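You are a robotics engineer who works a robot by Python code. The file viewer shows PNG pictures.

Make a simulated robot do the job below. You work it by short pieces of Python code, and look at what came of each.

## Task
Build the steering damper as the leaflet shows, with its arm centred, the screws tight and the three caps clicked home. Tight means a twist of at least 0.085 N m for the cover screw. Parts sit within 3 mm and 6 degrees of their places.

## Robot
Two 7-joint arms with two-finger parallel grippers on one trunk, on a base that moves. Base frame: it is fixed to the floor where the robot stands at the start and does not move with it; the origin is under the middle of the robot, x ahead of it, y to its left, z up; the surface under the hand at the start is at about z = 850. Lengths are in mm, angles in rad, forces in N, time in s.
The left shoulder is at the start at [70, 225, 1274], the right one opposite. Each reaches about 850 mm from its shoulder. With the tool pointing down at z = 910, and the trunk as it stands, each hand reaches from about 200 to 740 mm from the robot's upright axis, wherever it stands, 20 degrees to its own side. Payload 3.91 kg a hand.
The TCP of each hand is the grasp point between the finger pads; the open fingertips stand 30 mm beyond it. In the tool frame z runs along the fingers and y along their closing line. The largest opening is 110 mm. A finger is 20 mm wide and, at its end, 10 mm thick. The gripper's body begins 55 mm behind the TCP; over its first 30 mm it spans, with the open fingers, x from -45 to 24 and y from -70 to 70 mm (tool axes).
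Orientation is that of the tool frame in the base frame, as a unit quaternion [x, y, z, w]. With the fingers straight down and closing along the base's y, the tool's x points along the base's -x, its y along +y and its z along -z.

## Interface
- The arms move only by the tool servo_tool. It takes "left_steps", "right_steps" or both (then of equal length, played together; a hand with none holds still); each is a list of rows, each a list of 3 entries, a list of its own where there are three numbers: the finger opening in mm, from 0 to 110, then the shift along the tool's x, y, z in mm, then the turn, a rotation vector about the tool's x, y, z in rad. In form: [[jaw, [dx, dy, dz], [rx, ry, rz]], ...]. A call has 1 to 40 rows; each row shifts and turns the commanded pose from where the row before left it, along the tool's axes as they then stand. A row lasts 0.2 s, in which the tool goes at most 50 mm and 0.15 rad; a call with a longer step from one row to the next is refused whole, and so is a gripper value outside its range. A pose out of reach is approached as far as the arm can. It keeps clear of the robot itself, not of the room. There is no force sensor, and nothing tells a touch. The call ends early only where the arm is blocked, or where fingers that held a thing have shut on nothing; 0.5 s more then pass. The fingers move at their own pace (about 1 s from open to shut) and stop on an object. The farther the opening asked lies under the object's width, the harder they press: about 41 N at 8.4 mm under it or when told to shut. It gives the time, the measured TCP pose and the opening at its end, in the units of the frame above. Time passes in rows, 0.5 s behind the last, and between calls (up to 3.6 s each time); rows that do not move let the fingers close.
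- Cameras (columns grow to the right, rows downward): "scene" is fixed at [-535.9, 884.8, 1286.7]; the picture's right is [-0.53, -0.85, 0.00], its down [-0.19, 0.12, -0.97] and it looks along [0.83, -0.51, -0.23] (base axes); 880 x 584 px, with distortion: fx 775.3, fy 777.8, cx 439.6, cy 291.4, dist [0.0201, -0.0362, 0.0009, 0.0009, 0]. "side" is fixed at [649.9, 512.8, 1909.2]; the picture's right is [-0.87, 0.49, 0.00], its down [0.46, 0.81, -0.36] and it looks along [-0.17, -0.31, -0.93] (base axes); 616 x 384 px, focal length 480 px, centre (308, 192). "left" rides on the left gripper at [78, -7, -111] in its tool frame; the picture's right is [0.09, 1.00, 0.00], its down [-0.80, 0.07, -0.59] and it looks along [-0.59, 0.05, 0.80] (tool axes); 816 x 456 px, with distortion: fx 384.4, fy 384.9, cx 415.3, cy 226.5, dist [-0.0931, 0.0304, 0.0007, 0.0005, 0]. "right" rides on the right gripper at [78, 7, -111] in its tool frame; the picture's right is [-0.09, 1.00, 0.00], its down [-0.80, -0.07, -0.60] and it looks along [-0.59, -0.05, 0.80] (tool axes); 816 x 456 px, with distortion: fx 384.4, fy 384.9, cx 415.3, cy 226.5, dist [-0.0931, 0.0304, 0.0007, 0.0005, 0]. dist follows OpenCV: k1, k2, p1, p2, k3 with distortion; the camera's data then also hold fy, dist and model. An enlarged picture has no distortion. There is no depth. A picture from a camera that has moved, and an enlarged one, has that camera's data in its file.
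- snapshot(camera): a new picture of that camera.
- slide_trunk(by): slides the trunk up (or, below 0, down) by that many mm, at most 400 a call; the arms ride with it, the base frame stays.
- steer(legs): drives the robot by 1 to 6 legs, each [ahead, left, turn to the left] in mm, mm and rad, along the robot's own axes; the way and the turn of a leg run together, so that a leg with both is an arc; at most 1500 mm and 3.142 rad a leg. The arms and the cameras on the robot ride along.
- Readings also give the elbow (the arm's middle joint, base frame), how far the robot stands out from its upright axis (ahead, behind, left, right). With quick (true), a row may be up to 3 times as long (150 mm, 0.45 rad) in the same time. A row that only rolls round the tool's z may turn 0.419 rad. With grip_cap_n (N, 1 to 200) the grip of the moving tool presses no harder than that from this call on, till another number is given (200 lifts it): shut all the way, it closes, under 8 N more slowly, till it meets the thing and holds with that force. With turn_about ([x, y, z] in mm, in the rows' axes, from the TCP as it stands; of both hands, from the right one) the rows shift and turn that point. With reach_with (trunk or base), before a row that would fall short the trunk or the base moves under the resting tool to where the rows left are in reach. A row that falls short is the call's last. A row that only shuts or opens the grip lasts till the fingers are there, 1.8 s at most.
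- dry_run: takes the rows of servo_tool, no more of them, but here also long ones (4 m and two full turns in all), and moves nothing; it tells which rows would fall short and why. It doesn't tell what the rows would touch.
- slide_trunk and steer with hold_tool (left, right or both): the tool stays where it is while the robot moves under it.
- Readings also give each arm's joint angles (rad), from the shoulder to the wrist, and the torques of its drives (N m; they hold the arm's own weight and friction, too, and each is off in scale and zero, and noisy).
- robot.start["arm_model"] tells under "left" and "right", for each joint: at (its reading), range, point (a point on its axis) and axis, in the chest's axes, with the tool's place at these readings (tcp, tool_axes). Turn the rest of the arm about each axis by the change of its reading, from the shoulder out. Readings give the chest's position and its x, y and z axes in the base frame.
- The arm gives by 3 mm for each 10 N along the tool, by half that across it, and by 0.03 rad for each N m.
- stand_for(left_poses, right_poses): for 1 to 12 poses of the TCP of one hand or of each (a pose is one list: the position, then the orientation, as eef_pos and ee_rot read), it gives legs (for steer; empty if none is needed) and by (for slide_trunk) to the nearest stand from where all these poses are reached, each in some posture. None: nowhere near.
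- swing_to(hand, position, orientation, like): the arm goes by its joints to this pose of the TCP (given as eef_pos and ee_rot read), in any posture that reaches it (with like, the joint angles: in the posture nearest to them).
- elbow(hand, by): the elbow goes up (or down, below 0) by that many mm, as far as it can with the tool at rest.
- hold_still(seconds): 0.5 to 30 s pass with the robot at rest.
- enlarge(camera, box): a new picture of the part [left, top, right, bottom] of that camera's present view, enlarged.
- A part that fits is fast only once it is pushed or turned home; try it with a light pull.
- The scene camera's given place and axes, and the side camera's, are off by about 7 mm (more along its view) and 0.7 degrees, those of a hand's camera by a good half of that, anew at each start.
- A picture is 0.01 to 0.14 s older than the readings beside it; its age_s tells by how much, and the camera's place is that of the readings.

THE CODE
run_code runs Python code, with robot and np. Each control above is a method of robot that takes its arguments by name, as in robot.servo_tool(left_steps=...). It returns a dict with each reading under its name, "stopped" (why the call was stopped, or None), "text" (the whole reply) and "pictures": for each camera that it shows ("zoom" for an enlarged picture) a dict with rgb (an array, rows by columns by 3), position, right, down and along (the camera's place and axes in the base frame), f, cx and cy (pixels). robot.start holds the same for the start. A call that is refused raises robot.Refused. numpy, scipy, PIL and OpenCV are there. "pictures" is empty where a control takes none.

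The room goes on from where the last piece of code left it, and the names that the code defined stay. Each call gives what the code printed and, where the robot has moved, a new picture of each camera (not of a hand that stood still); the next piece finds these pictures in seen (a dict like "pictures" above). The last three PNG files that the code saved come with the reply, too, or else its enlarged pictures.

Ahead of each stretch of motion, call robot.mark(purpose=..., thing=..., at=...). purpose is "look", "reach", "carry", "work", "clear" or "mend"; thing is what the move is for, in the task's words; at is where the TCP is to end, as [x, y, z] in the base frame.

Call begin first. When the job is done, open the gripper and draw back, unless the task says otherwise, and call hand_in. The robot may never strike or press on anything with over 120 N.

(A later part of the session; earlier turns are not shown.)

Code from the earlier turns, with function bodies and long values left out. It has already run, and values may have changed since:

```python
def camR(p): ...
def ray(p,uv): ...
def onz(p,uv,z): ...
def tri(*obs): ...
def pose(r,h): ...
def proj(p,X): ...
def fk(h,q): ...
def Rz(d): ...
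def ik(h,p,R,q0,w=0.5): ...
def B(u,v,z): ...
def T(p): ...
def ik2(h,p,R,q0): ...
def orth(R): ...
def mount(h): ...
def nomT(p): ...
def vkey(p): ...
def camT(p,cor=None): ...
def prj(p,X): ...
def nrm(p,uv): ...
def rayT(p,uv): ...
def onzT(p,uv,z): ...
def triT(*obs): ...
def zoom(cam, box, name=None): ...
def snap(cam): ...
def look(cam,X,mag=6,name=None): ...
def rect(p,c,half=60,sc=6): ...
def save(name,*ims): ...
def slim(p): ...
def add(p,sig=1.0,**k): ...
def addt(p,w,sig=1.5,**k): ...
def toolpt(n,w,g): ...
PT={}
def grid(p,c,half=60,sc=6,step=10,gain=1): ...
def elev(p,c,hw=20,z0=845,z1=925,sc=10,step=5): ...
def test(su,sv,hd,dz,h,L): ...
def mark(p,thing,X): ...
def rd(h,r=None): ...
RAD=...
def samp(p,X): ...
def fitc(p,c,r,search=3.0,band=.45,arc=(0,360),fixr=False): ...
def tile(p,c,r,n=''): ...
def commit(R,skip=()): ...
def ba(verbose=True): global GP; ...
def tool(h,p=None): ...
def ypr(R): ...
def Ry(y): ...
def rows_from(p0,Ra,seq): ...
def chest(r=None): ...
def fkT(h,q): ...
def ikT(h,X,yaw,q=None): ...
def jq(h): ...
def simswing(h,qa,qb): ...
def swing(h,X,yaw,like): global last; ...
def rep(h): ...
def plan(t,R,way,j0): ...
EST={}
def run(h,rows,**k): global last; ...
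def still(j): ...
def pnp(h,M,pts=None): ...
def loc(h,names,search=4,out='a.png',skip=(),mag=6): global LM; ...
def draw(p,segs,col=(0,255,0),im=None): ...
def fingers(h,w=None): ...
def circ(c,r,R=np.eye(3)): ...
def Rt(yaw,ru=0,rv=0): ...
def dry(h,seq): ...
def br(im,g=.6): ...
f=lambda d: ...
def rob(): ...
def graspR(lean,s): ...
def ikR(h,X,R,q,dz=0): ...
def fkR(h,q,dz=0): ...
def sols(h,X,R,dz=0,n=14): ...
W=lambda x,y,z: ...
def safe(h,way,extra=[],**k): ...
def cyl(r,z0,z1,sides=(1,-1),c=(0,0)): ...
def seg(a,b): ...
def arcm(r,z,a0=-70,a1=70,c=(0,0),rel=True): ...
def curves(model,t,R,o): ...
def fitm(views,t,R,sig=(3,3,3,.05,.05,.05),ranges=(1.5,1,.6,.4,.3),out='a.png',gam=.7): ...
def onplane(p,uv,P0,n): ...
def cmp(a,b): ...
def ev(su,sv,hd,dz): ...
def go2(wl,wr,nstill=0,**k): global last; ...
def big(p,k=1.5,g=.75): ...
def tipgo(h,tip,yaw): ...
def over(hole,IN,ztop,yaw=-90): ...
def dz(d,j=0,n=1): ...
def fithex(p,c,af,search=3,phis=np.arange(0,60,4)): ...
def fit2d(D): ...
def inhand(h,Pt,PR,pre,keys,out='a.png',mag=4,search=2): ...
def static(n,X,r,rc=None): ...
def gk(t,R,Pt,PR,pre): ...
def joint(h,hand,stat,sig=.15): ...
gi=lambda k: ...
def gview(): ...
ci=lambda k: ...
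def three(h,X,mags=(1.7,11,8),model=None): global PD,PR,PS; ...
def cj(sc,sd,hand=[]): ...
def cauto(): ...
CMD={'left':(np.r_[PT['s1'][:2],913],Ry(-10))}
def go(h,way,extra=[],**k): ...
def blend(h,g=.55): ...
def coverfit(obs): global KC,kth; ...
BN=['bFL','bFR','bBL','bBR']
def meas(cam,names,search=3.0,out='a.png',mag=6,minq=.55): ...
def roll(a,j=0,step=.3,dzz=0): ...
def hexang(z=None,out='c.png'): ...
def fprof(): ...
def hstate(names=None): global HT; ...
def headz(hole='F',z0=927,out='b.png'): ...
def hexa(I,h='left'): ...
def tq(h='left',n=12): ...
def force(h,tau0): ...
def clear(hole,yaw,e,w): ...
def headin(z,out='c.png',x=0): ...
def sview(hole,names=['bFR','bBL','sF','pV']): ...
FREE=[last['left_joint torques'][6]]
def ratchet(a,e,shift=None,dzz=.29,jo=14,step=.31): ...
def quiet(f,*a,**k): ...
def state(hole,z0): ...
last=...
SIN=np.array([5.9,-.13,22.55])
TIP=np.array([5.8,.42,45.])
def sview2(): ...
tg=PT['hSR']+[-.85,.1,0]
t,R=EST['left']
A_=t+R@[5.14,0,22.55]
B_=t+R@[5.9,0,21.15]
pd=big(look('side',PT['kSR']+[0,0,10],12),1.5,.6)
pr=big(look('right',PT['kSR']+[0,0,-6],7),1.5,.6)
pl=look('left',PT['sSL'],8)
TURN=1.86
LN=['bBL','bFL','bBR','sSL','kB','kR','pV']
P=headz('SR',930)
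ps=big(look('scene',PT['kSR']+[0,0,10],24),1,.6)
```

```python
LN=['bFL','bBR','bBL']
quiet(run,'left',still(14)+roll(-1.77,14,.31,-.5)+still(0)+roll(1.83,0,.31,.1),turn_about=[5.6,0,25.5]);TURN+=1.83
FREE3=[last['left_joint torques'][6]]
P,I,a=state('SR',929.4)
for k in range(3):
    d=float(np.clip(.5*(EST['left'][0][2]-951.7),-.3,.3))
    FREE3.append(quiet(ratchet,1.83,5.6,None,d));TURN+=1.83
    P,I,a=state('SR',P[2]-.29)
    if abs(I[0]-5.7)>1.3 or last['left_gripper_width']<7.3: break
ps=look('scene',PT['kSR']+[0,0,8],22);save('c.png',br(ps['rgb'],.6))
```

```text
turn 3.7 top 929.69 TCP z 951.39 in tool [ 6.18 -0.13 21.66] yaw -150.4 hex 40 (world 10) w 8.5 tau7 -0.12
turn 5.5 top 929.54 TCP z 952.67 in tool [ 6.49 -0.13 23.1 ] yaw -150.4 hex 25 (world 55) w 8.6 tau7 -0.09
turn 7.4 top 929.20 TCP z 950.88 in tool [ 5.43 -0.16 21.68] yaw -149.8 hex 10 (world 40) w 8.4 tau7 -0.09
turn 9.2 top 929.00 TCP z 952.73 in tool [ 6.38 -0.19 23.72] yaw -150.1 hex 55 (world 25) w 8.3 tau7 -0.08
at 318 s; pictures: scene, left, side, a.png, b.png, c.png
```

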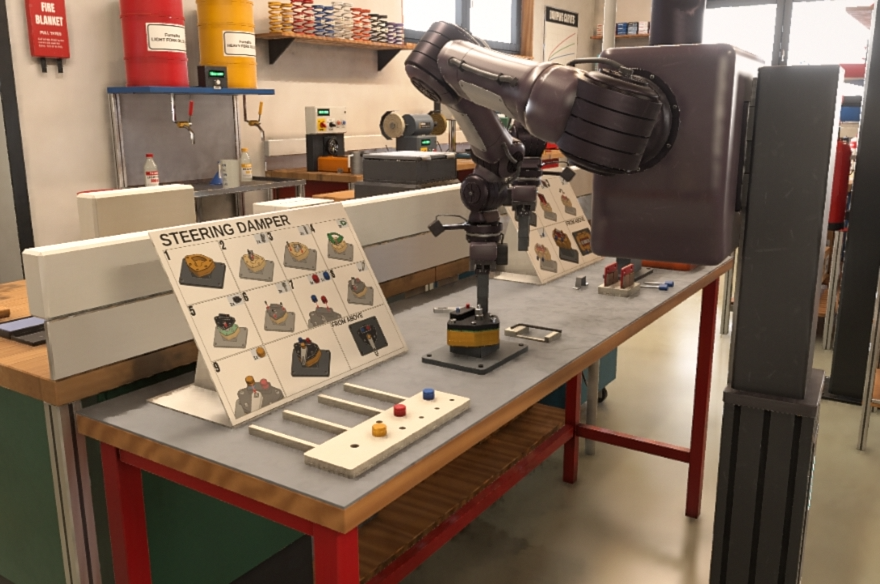

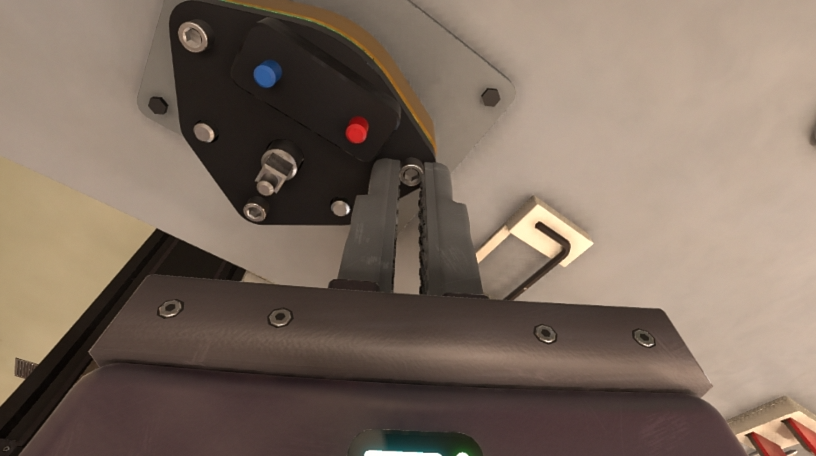

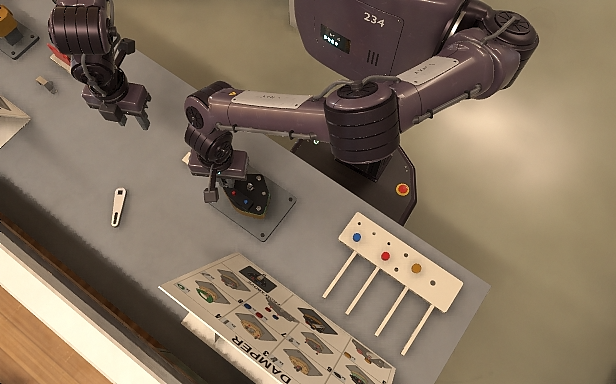

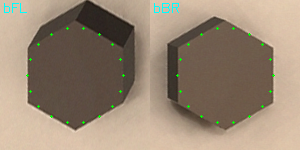

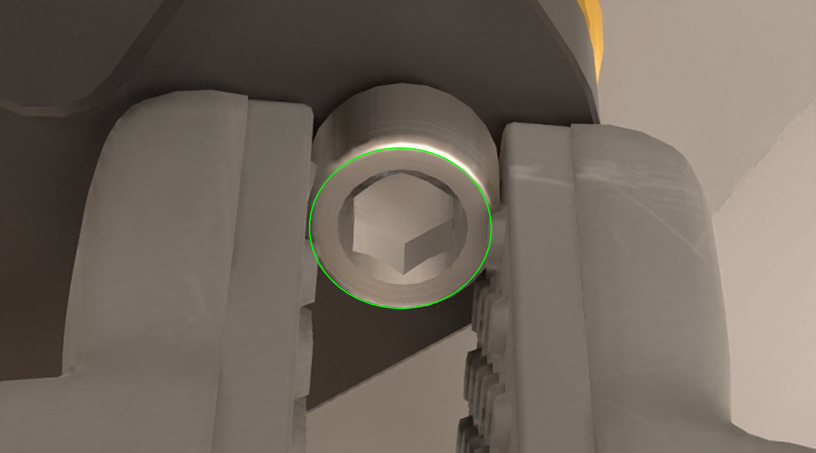

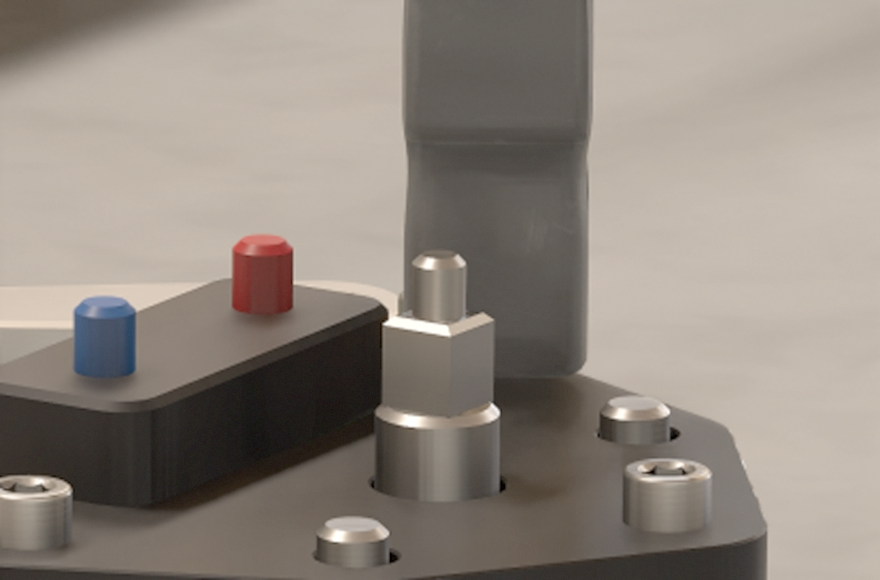

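```python
for k in range(8):
    d=float(np.clip(.3*(EST['left'][0][2]-951.6),-.2,.25));a_old=a
    sh=(.6,0,0) if I[0]>6.7 else None
    FREE3.append(quiet(ratchet,1.83,5.6,sh,d));TURN+=1.83
    P,I,a=state('SR',P[2]-.29)
    if abs(I[0]-5.8)>1.6 or last['left_gripper_width']<7.2 or abs((a-a_old+15+30)%60-30)>9: break
print(np.mean(FREE3))
```

```text
turn 11.0 top 928.43 TCP z 951.88 in tool [ 6.2  -0.13 23.41] yaw -150.4 hex 39 (world 9) w 8.8 tau7 -0.04
turn 12.8 top 928.09 TCP z 951.56 in tool [ 5.87 -0.07 23.47] yaw -150.3 hex 27 (world 57) w 8.8 tau7 -0.13
turn 14.7 top 927.99 TCP z 952.35 in tool [ 5.71 -0.15 24.34] yaw -150.1 hex 9 (world 39) w 8.5 tau7 0.01
turn 16.5 top 927.30 TCP z 951.54 in tool [ 6.94 -0.15 24.19] yaw -150.2 hex 56 (world 26) w 8.4 tau7 -0.14
turn 18.3 top 927.48 TCP z 952.38 in tool [ 6.24 -0.07 24.86] yaw -150.4 hex 39 (world 9) w 8.4 tau7 -0.07
turn 20.2 top 926.89 TCP z 951.46 in tool [ 5.69 -0.08 24.53] yaw -150.2 hex 26 (world 56) w 8.5 tau7 -0.16
turn 22.0 top 926.74 TCP z 952.17 in tool [ 6.28 -0.14 25.39] yaw -150.2 hex 12 (world 42) w 8.3 tau7 -0.12
turn 23.8 top 926.24 TCP z 953.08 in tool [ 5.28 -0.08 26.82] yaw -150.1 hex 59 (world 29) w 7.5 tau7 -0.04
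-0.08916666666666667
at 354 s; pictures: scene, side, a.png, b.png
```

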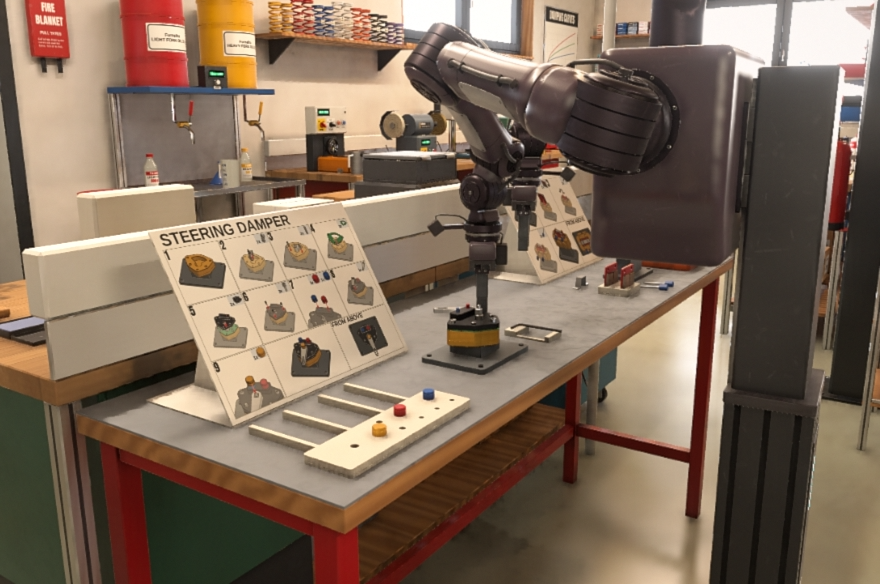

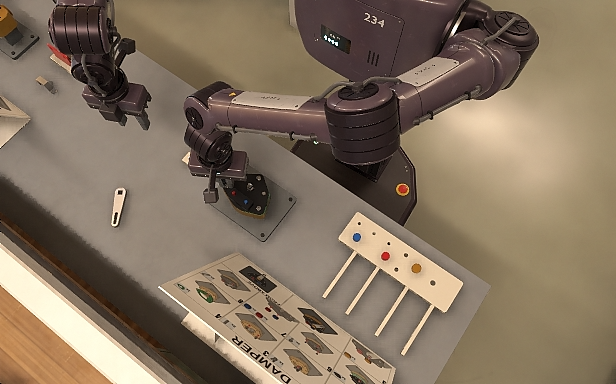

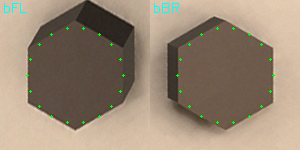

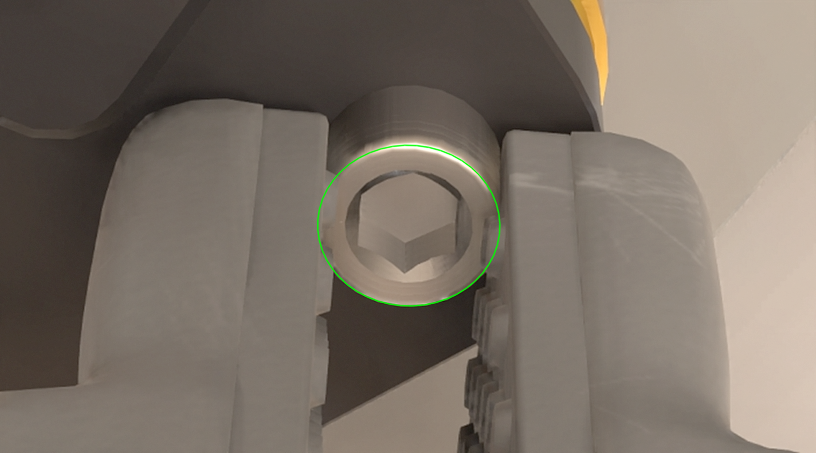

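```python
LN=['bFL','bBR','bBL','bFR','pV']
quiet(run,'left',still(14)+roll(-1.52,14,.31,.5)+[[14.,[2.9,0,0],[0,0,0]]]+still(14)+still(0),turn_about=[5.6,0,25.5])
P,I,a=state('SR',926.1)
a_old=a;quiet(run,'left',roll(1.27,0,.32,.05),turn_about=[2.7,0,25.5]);TURN+=1.27
P,I,a=state('SR',925.9)
for k in range(3):
    slip=(a-a_old+30)%60-30;print('slip',slip)
    if abs(slip)>7: break
    quiet(run,'left',still(14)+roll(-1.27,14,.32)+still(0),turn_about=[2.7,0,25.5]);a_old,_=quiet(hexa,I)
    quiet(run,'left',roll(1.27,0,.32),turn_about=[2.7,0,25.5]);TURN+=1.27
    P,I,a=state('SR',925.7)
ps=look('scene',PT['kSR']+[0,0,8],22);save('c.png',br(ps['rgb'],.6))
```

```text
turn 23.8 top 925.75 TCP z 951.27 in tool [ 2.89 -0.04 25.52] yaw -63.0 hex 27 (world 30) w 8.8 tau7 -0.13
turn 25.1 top 925.96 TCP z 951.40 in tool [ 3.01 -0.11 25.44] yaw -135.8 hex 28 (world 44) w 8.7 tau7 -0.02
slip 1.0
turn 26.4 top 925.73 TCP z 951.43 in tool [ 1.73 -0.15 25.7 ] yaw -135.4 hex 57 (world 12) w 8.3 tau7 0.00
slip 19.000000000000007
at 362 s; pictures: scene, left, side, a.png, b.png, c.png
```

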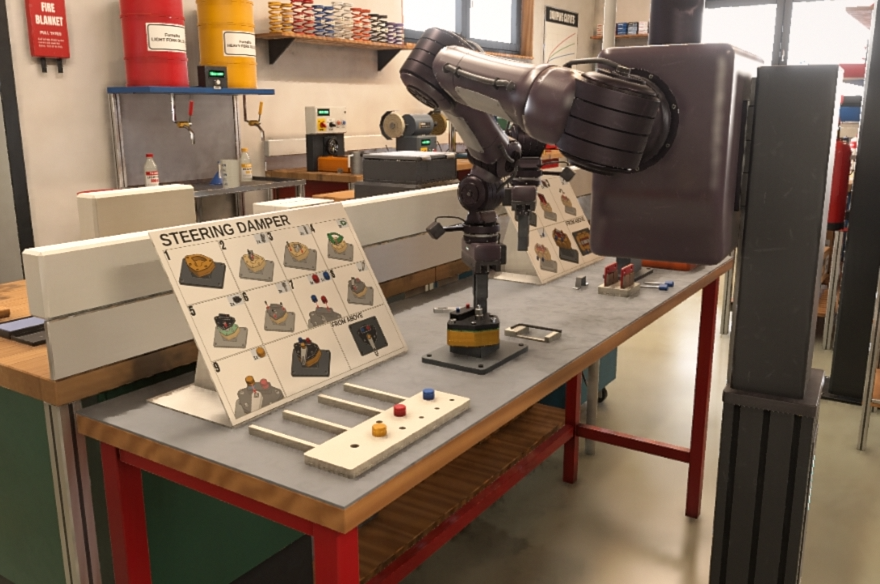

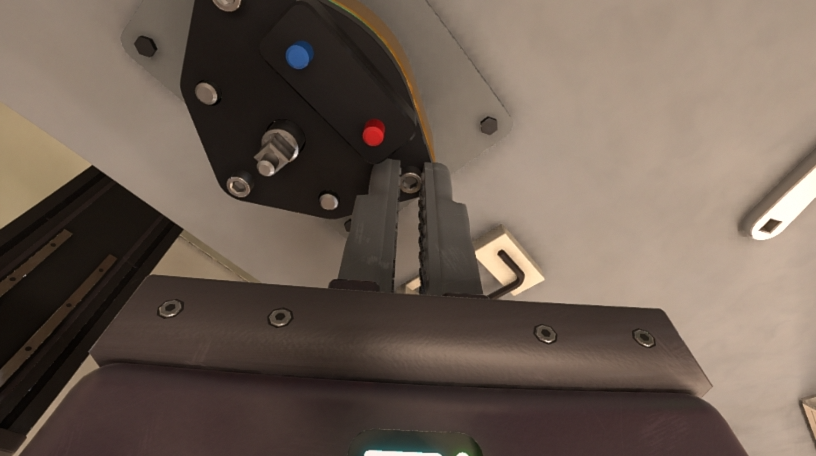

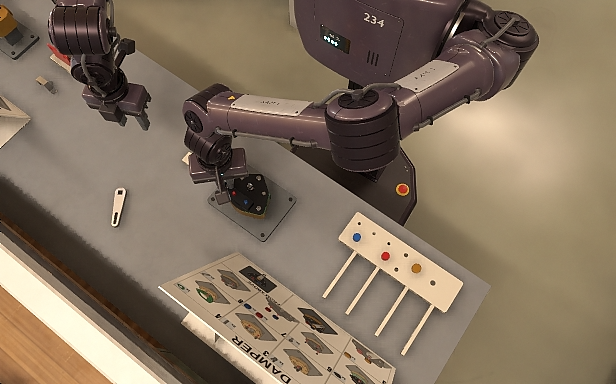

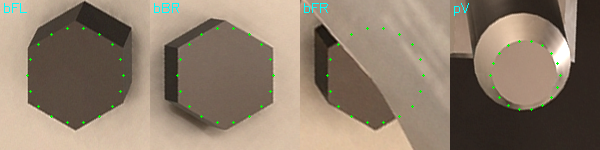

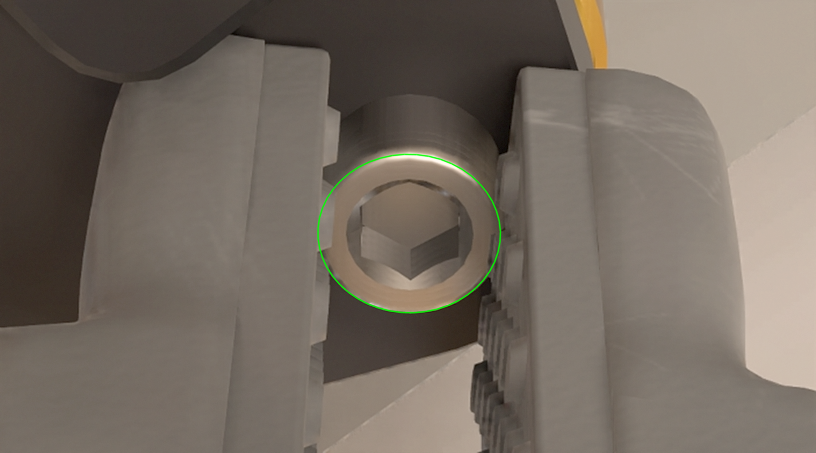

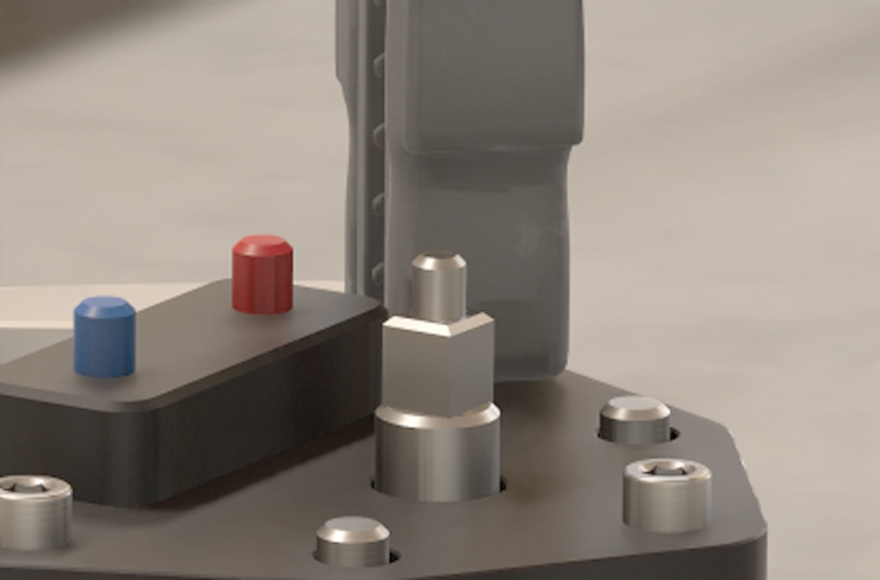

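```python
quiet(run,'left',still(14)+roll(-1.27,14,.32,.3)+still(0),turn_about=[2.7,0,25.5])
P,I,a=state('SR',925.7);SR_=[]
for k in range(5):
    quiet(run,'left',roll(.24,0,.13),turn_about=[2.7,0,25.5]);SR_.append(last['left_joint torques'][6])
    P,I,a=state('SR',925.7)
print(SR_,np.mean(SR_),'free',np.mean(FREE),np.mean(FREE3))
```

```text
turn 26.4 top 925.77 TCP z 951.64 in tool [ 2.67  0.   25.89] yaw -63.0 hex 7 (world 10) w 8.3 tau7 -0.08
turn 26.4 top 925.62 TCP z 951.00 in tool [ 3.13  0.05 25.37] yaw -76.3 hex 52 (world 8) w 8.3 tau7 -0.28
turn 26.4 top 925.89 TCP z 951.67 in tool [ 2.89  0.02 25.77] yaw -90.3 hex 39 (world 9) w 8.9 tau7 -0.26
turn 26.4 top 926.02 TCP z 951.58 in tool [ 2.48 -0.07 25.55] yaw -104.0 hex 27 (world 11) w 8.9 tau7 -0.15
turn 26.4 top 925.81 TCP z 951.39 in tool [ 2.47 -0.17 25.56] yaw -118.1 hex 12 (world 10) w 8.6 tau7 -0.14
turn 26.4 top 925.88 TCP z 951.42 in tool [ 2.16 -0.15 25.53] yaw -131.6 hex 0 (world 12) w 8.4 tau7 -0.17
[-0.28, -0.26, -0.15, -0.14, -0.17] -0.2 free -0.04923076923076923 -0.08916666666666667
at 370 s; pictures: scene, left, side, a.png, b.png
```

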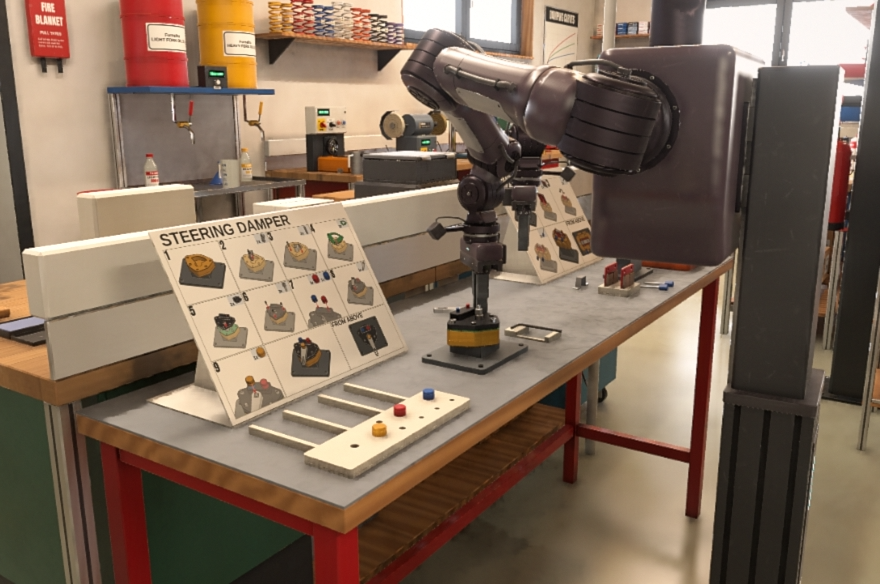

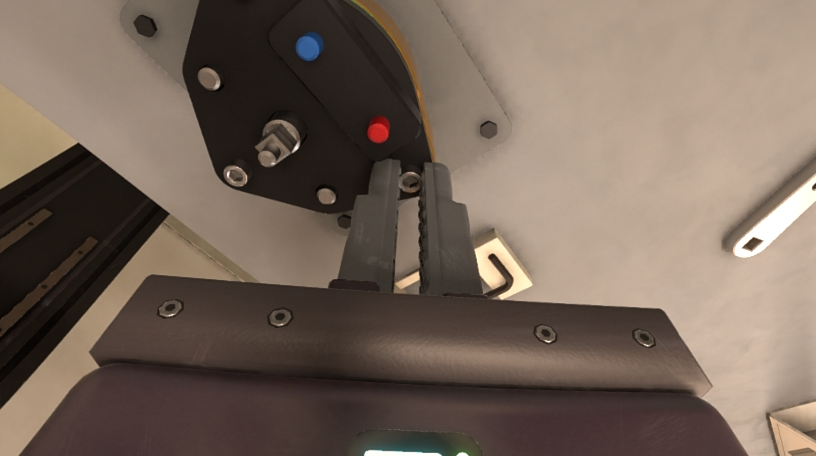

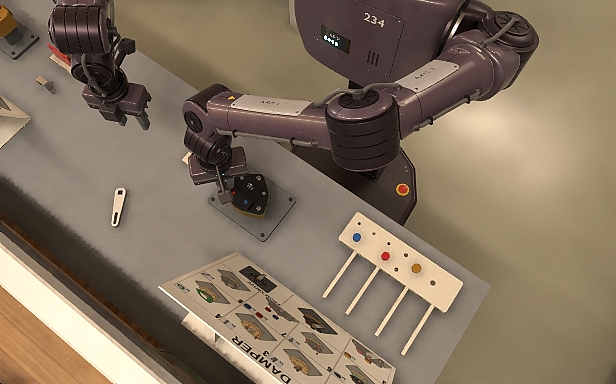

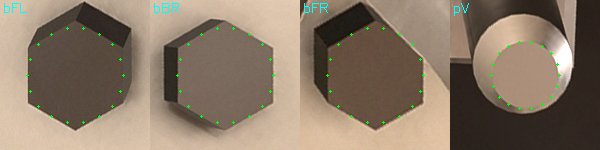

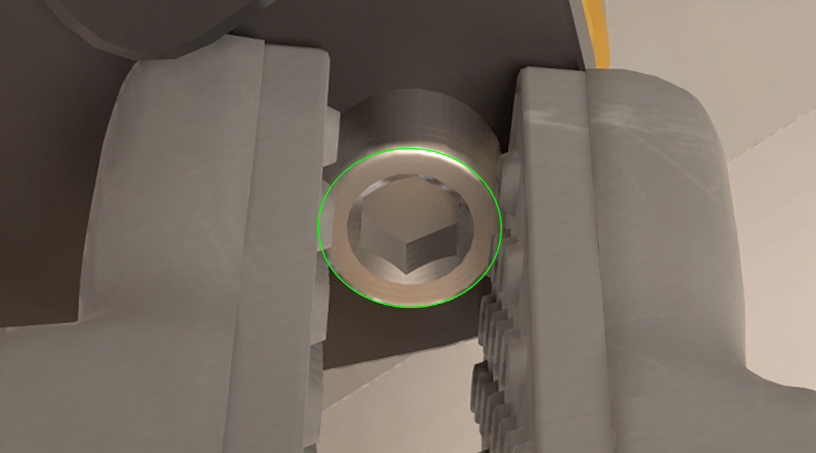

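```python
t,R=EST['left']
a,im=hexa(R.T@(PT['sF']-t));print('front world hex',(a-ypr(R)[0])%60);save('a.png',im)
z=zoom('scene',[200,255,400,420],'b.png')
z=zoom('scene',[255,262,345,338],'c.png')
```

```text
hex angle in tool (cw) 23  score 0.117 head in tool [ -1.64 -71.8   25.97]
front world hex 34.626592781701476
at 370 s; pictures: a.png, b.png, c.png
```

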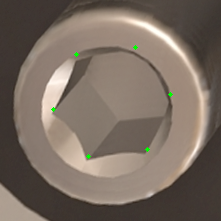

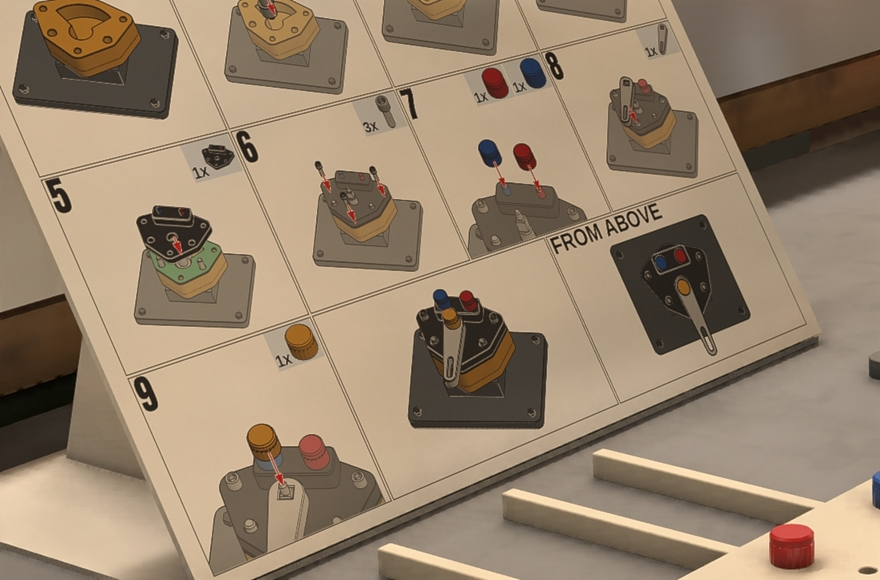

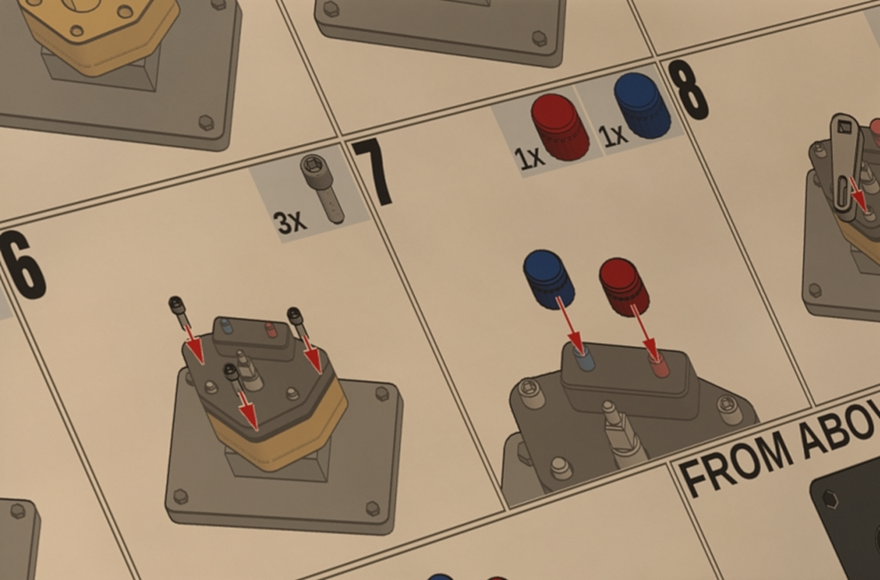

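```python
t,R=EST['left'];CMD['left']=EST['left']
mark('clear','rear right cover screw',t+[0,0,34])
run('left',still(14))
X=np.r_[PT['red'][:2],912.]
mark('reach','red cap',np.r_[X[:2],897])
way=[(t+[0,-1,15],R,14,15),(t+[-2,2,40],-128,14,25,14),((545,-20,990),-95,32,42,30),((X[0]+3,X[1]-16,936),-64,32,42,25),(X,-60,32,15)]
safe('left',way,still(32)*2)
loc('left',['red','blue','gold'],search=5,mag=5,out='a.png')
t,R=EST['left'];print('red in tool',R.T@(PT['red']-t))
```

```text
t=370.5 stopped None left [ 589.93 -182.66  950.8 ] [-131.57   -0.14   -0.09] w 14.1 q [ 1.86 -0.29 -2.06  1.39 -1.04  0.36  0.91] tau [11.21, 1.96, 4.74, -3.92, 0.0, -0.09, 0.01] chest z 1268.5
t=374.5 stopped None left [501.06 185.92 913.6 ] [-59.81  -0.39   0.26] w 32.1 q [ 1.76  1.04 -2.15  2.21 -1.18 -0.17  1.55] tau [8.0, -1.31, 4.57, 1.25, 0.0, 0.05, 0.0] chest z 1268.3
red [-0.76 -0.54] r8.01 q0.68 | blue [ 3.3  -1.25] r8.04 q0.23 | 
pnp res mm 0.001 max 0.0
off from expected [-1.27 -1.64  1.89] [ 0.25 -0.46  0.16]
TOOL left [500.36 185.93 913.89] [-59.84  -0.46   0.25] tip [500.6  186.06 883.89]
red in tool [ 0.78  1.58 37.82]
at 375 s; pictures: scene, left, side, a.png
```

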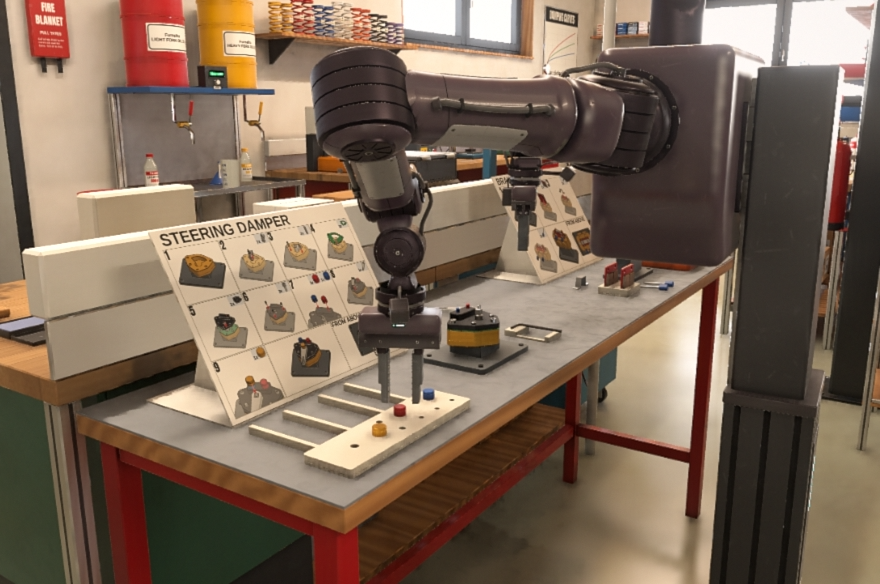

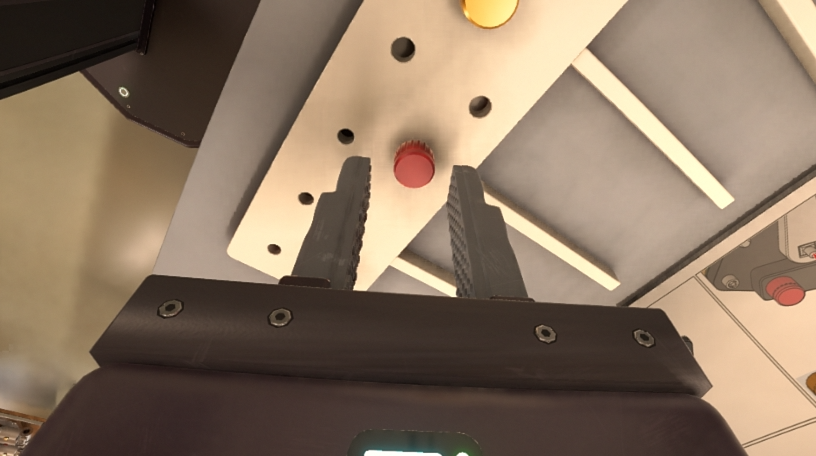

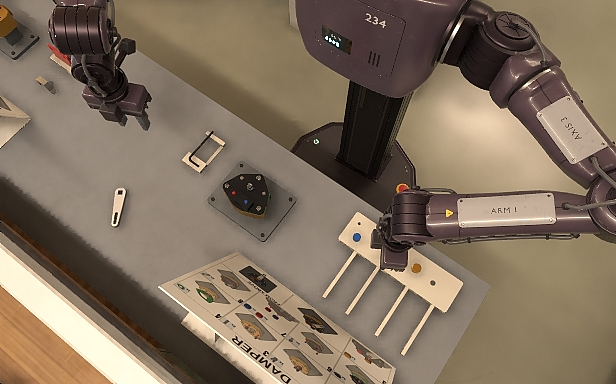

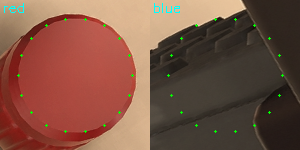

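```python
blend('left',.6)
safe('left',[(np.r_[PT['red'][:2],897.3],-60,26,5)],still(26)+still(0))
def capin(name,z,out='c.png',x=0):
    t,R=tool('left');X=t+R@[x,0,z];pl=look('left',X,5);c,r,q=fitc(pl,X,RAD[name],2.5);I=R.T@(c-t);print('cap in tool',I,'r %.2f q %.2f'%(r,q))
    ps=look('scene',X-[0,0,6],22)
    if out: save(out,draw(big(pl,1),[circ(c,r)]),draw(ps,[circ(c,r),circ(c-[0,0,13],9)]+fingers('left')))
    return I
loc('left',['red','t2'],search=4,mag=5,out='a.png');t,R=EST['left'];I=R.T@(PT['red']-t);print(I)
CIN=capin('red',I[2])
```

```text
t=376.3 stopped None left [503.39 188.58 894.8 ] [-59.92  -0.01  -0.32] w 16.8 q [ 1.72  1.04 -2.16  2.16 -1.13 -0.19  1.51] tau [8.66, -0.61, 4.74, 2.07, -0.04, 0.04, 0.01] chest z 1268.3
red [0.78 0.95] r8.04 q0.63 | t2 [-1.07 -0.51] r4.97 q0.50 | 
pnp res mm 0.002 max 0.0
off from expected [ 0.4  -0.43 -3.22] [-0.3   0.    0.09]
TOOL left [502.03 187.14 894.08] [-59.91   0.    -0.3 ] tip [502.03 186.98 864.08]
[ 0.65 -0.08 17.99]
cap in tool [ 0.65 -0.08 17.98] r 8.06 q 0.66
at 376 s; pictures: scene, left, side, a.png, c.png
```

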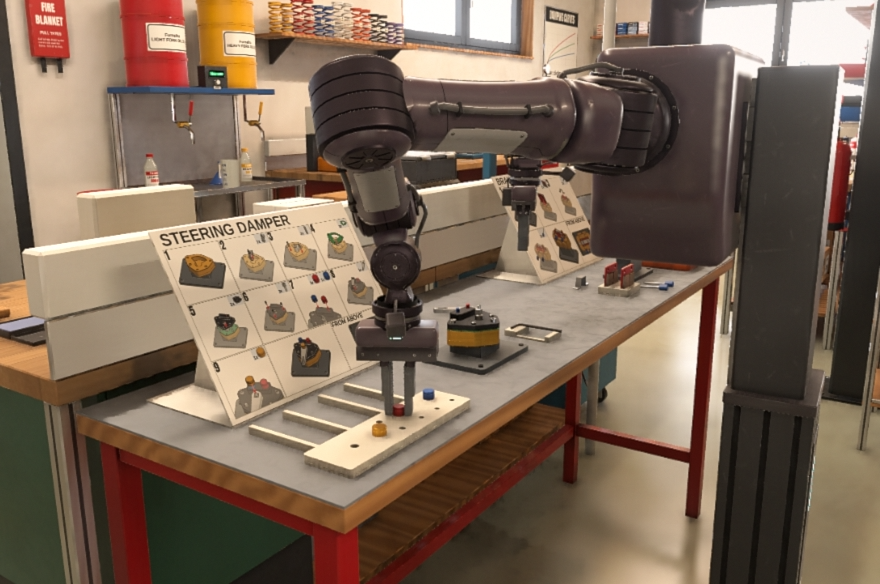

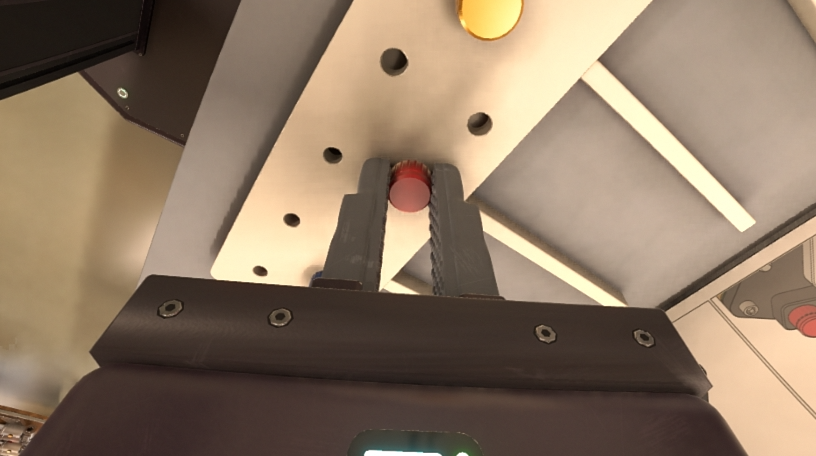

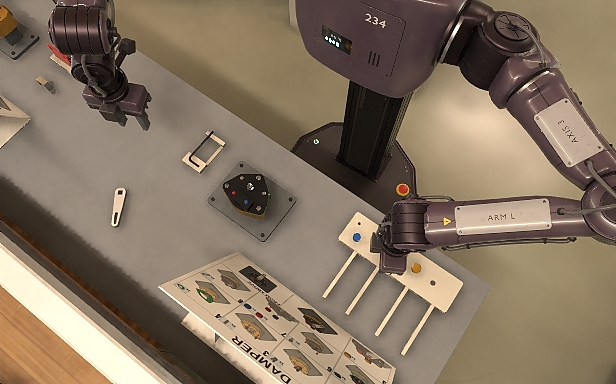

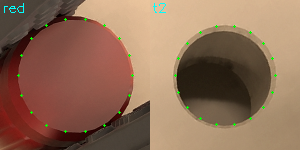

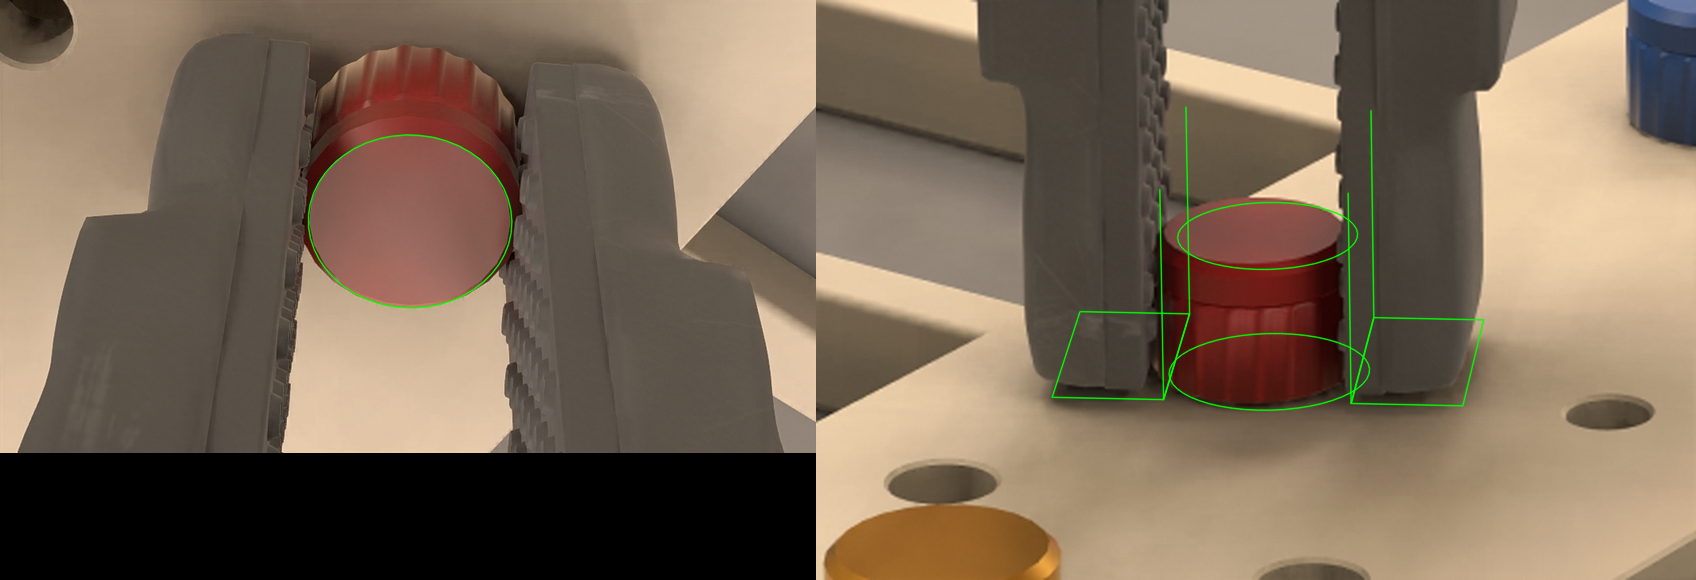

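```python
CIN=quiet(capin,'red',18.7,None)
t,R=EST['left'];t=t+[1.0,.8,.7];EST['left']=CMD['left']=(t,R)
Xh=over(PT['kR'],CIN,PT['kR'][2]+13+4,-60)
mark('carry','red cap',over(PT['kR'],CIN,PT['kR'][2]+5,-60))
way=[(t+[1,-4,18],-60,0,12,8),(t+[12,-40,52],-60,0,28,20),((570,-60,998),-60,0,44,30),(Xh+[-2,8,17],-60,0,32,10),(Xh,-60,0,8)]
safe('left',way,still(0)*2)
loc('left',BN+['pV','sSL','sF','kB'],search=4,mag=5,out='a.png')
def cview(name,post,H=13,rad=9):
    t,R=EST['left'];top=t+R@CIN;bot=top+R[:,2]*H;print('cap top',top,'bottom - post top',bot-PT[post])
    ps=look('scene',PT[post]+[0,0,4],20);pr=big(look('right',PT[post]+[0,0,4],6),1,.7);pl=big(look('left',PT[post]+[0,0,8],4),1,.7)
    m=[circ(top,RAD[name]),circ(bot,rad),circ(PT[post],RAD[post])]
    save('b.png',draw(ps,m));save('c.png',draw(pl,m),draw(pr,m))
CIN=capin('red',18.7,None);cview('red','kR')
```

```text
t=380.2 stopped None left [ 598.5  -152.79  973.9 ] [-60.17  -0.23   0.25] w 16.8 q [ 1.81 -0.15 -1.94  1.45 -1.2   0.28  2.05] tau [12.0, 1.56, 5.27, -3.32, 0.0, 0.04, -0.06] chest z 1269.0
bFR [0.94 0.53] r4.35 q0.85 | bBR [1.78 0.44] r4.23 q0.50 | pV [0.4  0.42] r1.98 q0.93 | sSL [ 0.29 -0.19] r4.39 q0.78 | sF [0.5  0.27] r4.70 q0.73 | kB [0.01 0.07] r2.49 q1.00 | 
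pnp res mm 0.077 max 0.15
off from expected [ 0.61  0.47 -0.69] [ 0.4  -0.05 -0.36]
TOOL left [ 598.37 -152.88  974.81] [-60.36  -0.05   0.4 ] tip [ 598.4  -152.67  944.81]
cap in tool [ 0.23 -0.09 18.7 ] r 8.05 q 0.72
cap top [ 598.2  -152.59  956.11] bottom - post top [0.6  0.7  3.31]
at 380 s; pictures: scene, left, side, a.png, b.png, c.png
```

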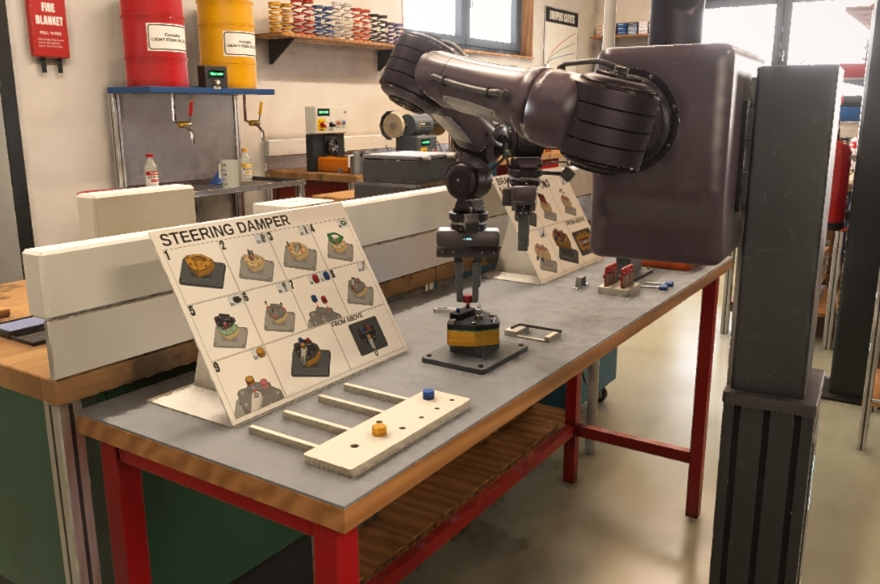

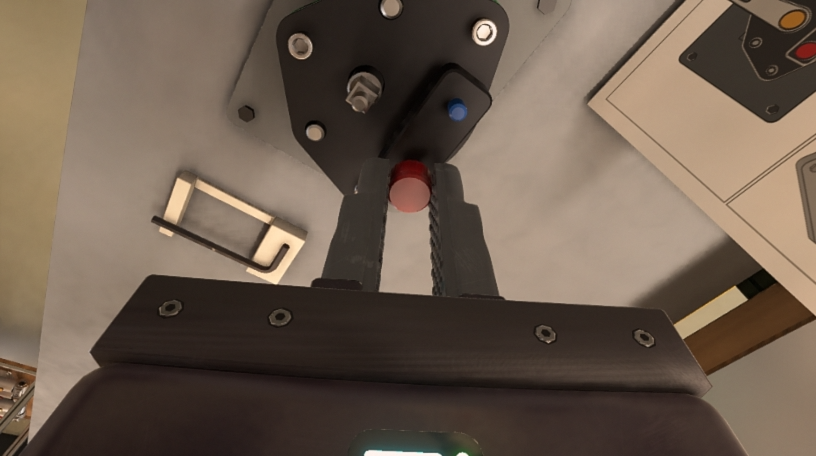

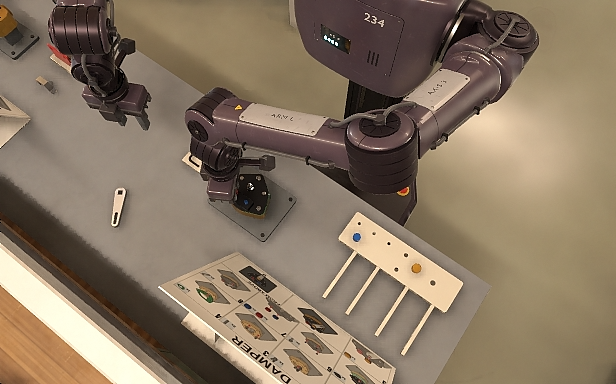

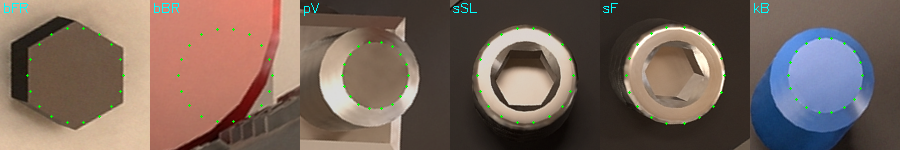

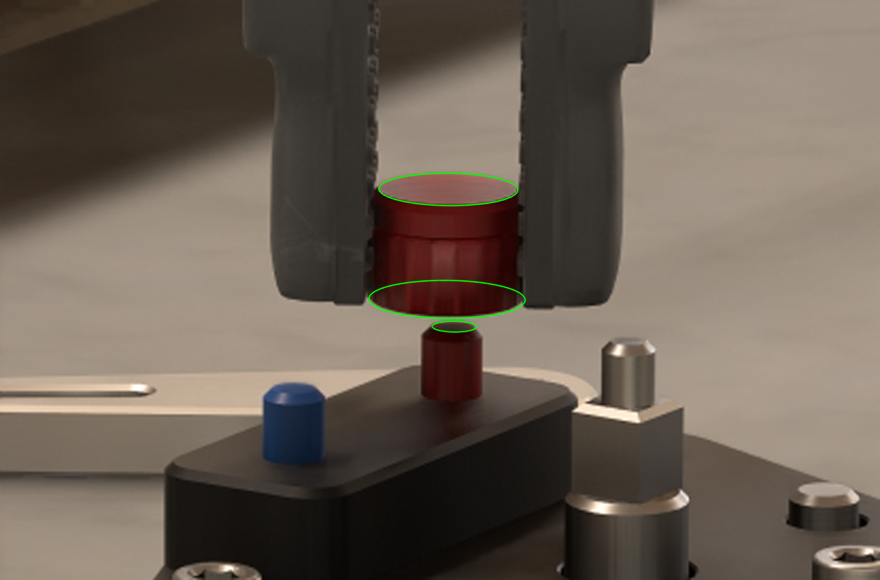

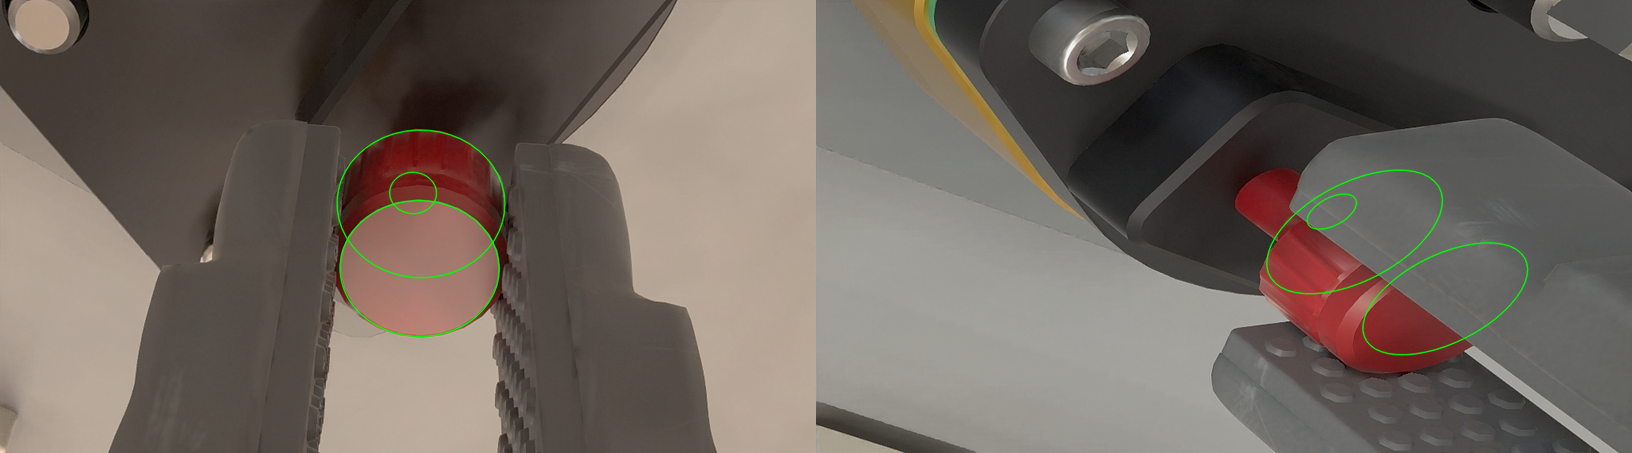

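```python
tau0=np.array(last['left_joint torques']);t,R=EST['left'];CMD['left']=EST['left']
safe('left',[(t+[-.35,-.3,-2.5],R,0,1.3),(t+[-.35,-.3,-11.3],R,0,2.2)],still(0)*2)
force('left',tau0)
LC=['bFR','pV','sSL','sF','kB']
loc('left',LC,search=3,mag=5,out='a.png');CIN=capin('red',18.7,None);cview('red','kR')
```

```text
t=381.8 stopped None left [ 598.15 -153.07  964.2 ] [-60.28  -0.31   0.34] w 16.8 q [ 1.79 -0.16 -1.95  1.44 -1.19  0.26  2.05] tau [10.45, 1.13, 4.74, -1.48, 0.04, 0.27, -0.09] chest z 1269.0
force on world [-3.2   1.1  -1.78] Fz only -4.3 Jz [ 0.35  0.07  0.26 -0.09 -0.   -0.   -0.  ] dtau [-1.55 -0.43 -0.53  1.84  0.04  0.23 -0.03]
bFR [ 0.14 -1.47] r4.39 q0.85 | pV [ 0.22 -1.19] r2.01 q0.99 | sSL [ 0.29 -1.29] r4.43 q0.81 | sF [-0.06 -1.3 ] r4.74 q0.74 | kB [ 0.15 -1.32] r2.51 q0.98 | 
pnp res mm 0.078 max 0.16
off from expected [-0.58 -0.64  1.06] [ 0.03 -0.09  0.01]
TOOL left [ 597.44 -153.82  964.57] [-60.36  -0.14   0.42] tip [ 597.52 -153.6   934.57]
cap in tool [ 0.24 -0.08 18.7 ] r 8.04 q 0.72
cap top [ 597.3  -153.51  945.87] bottom - post top [-0.28 -0.22 -6.93]
at 382 s; pictures: scene, left, side, a.png, b.png, c.png
```

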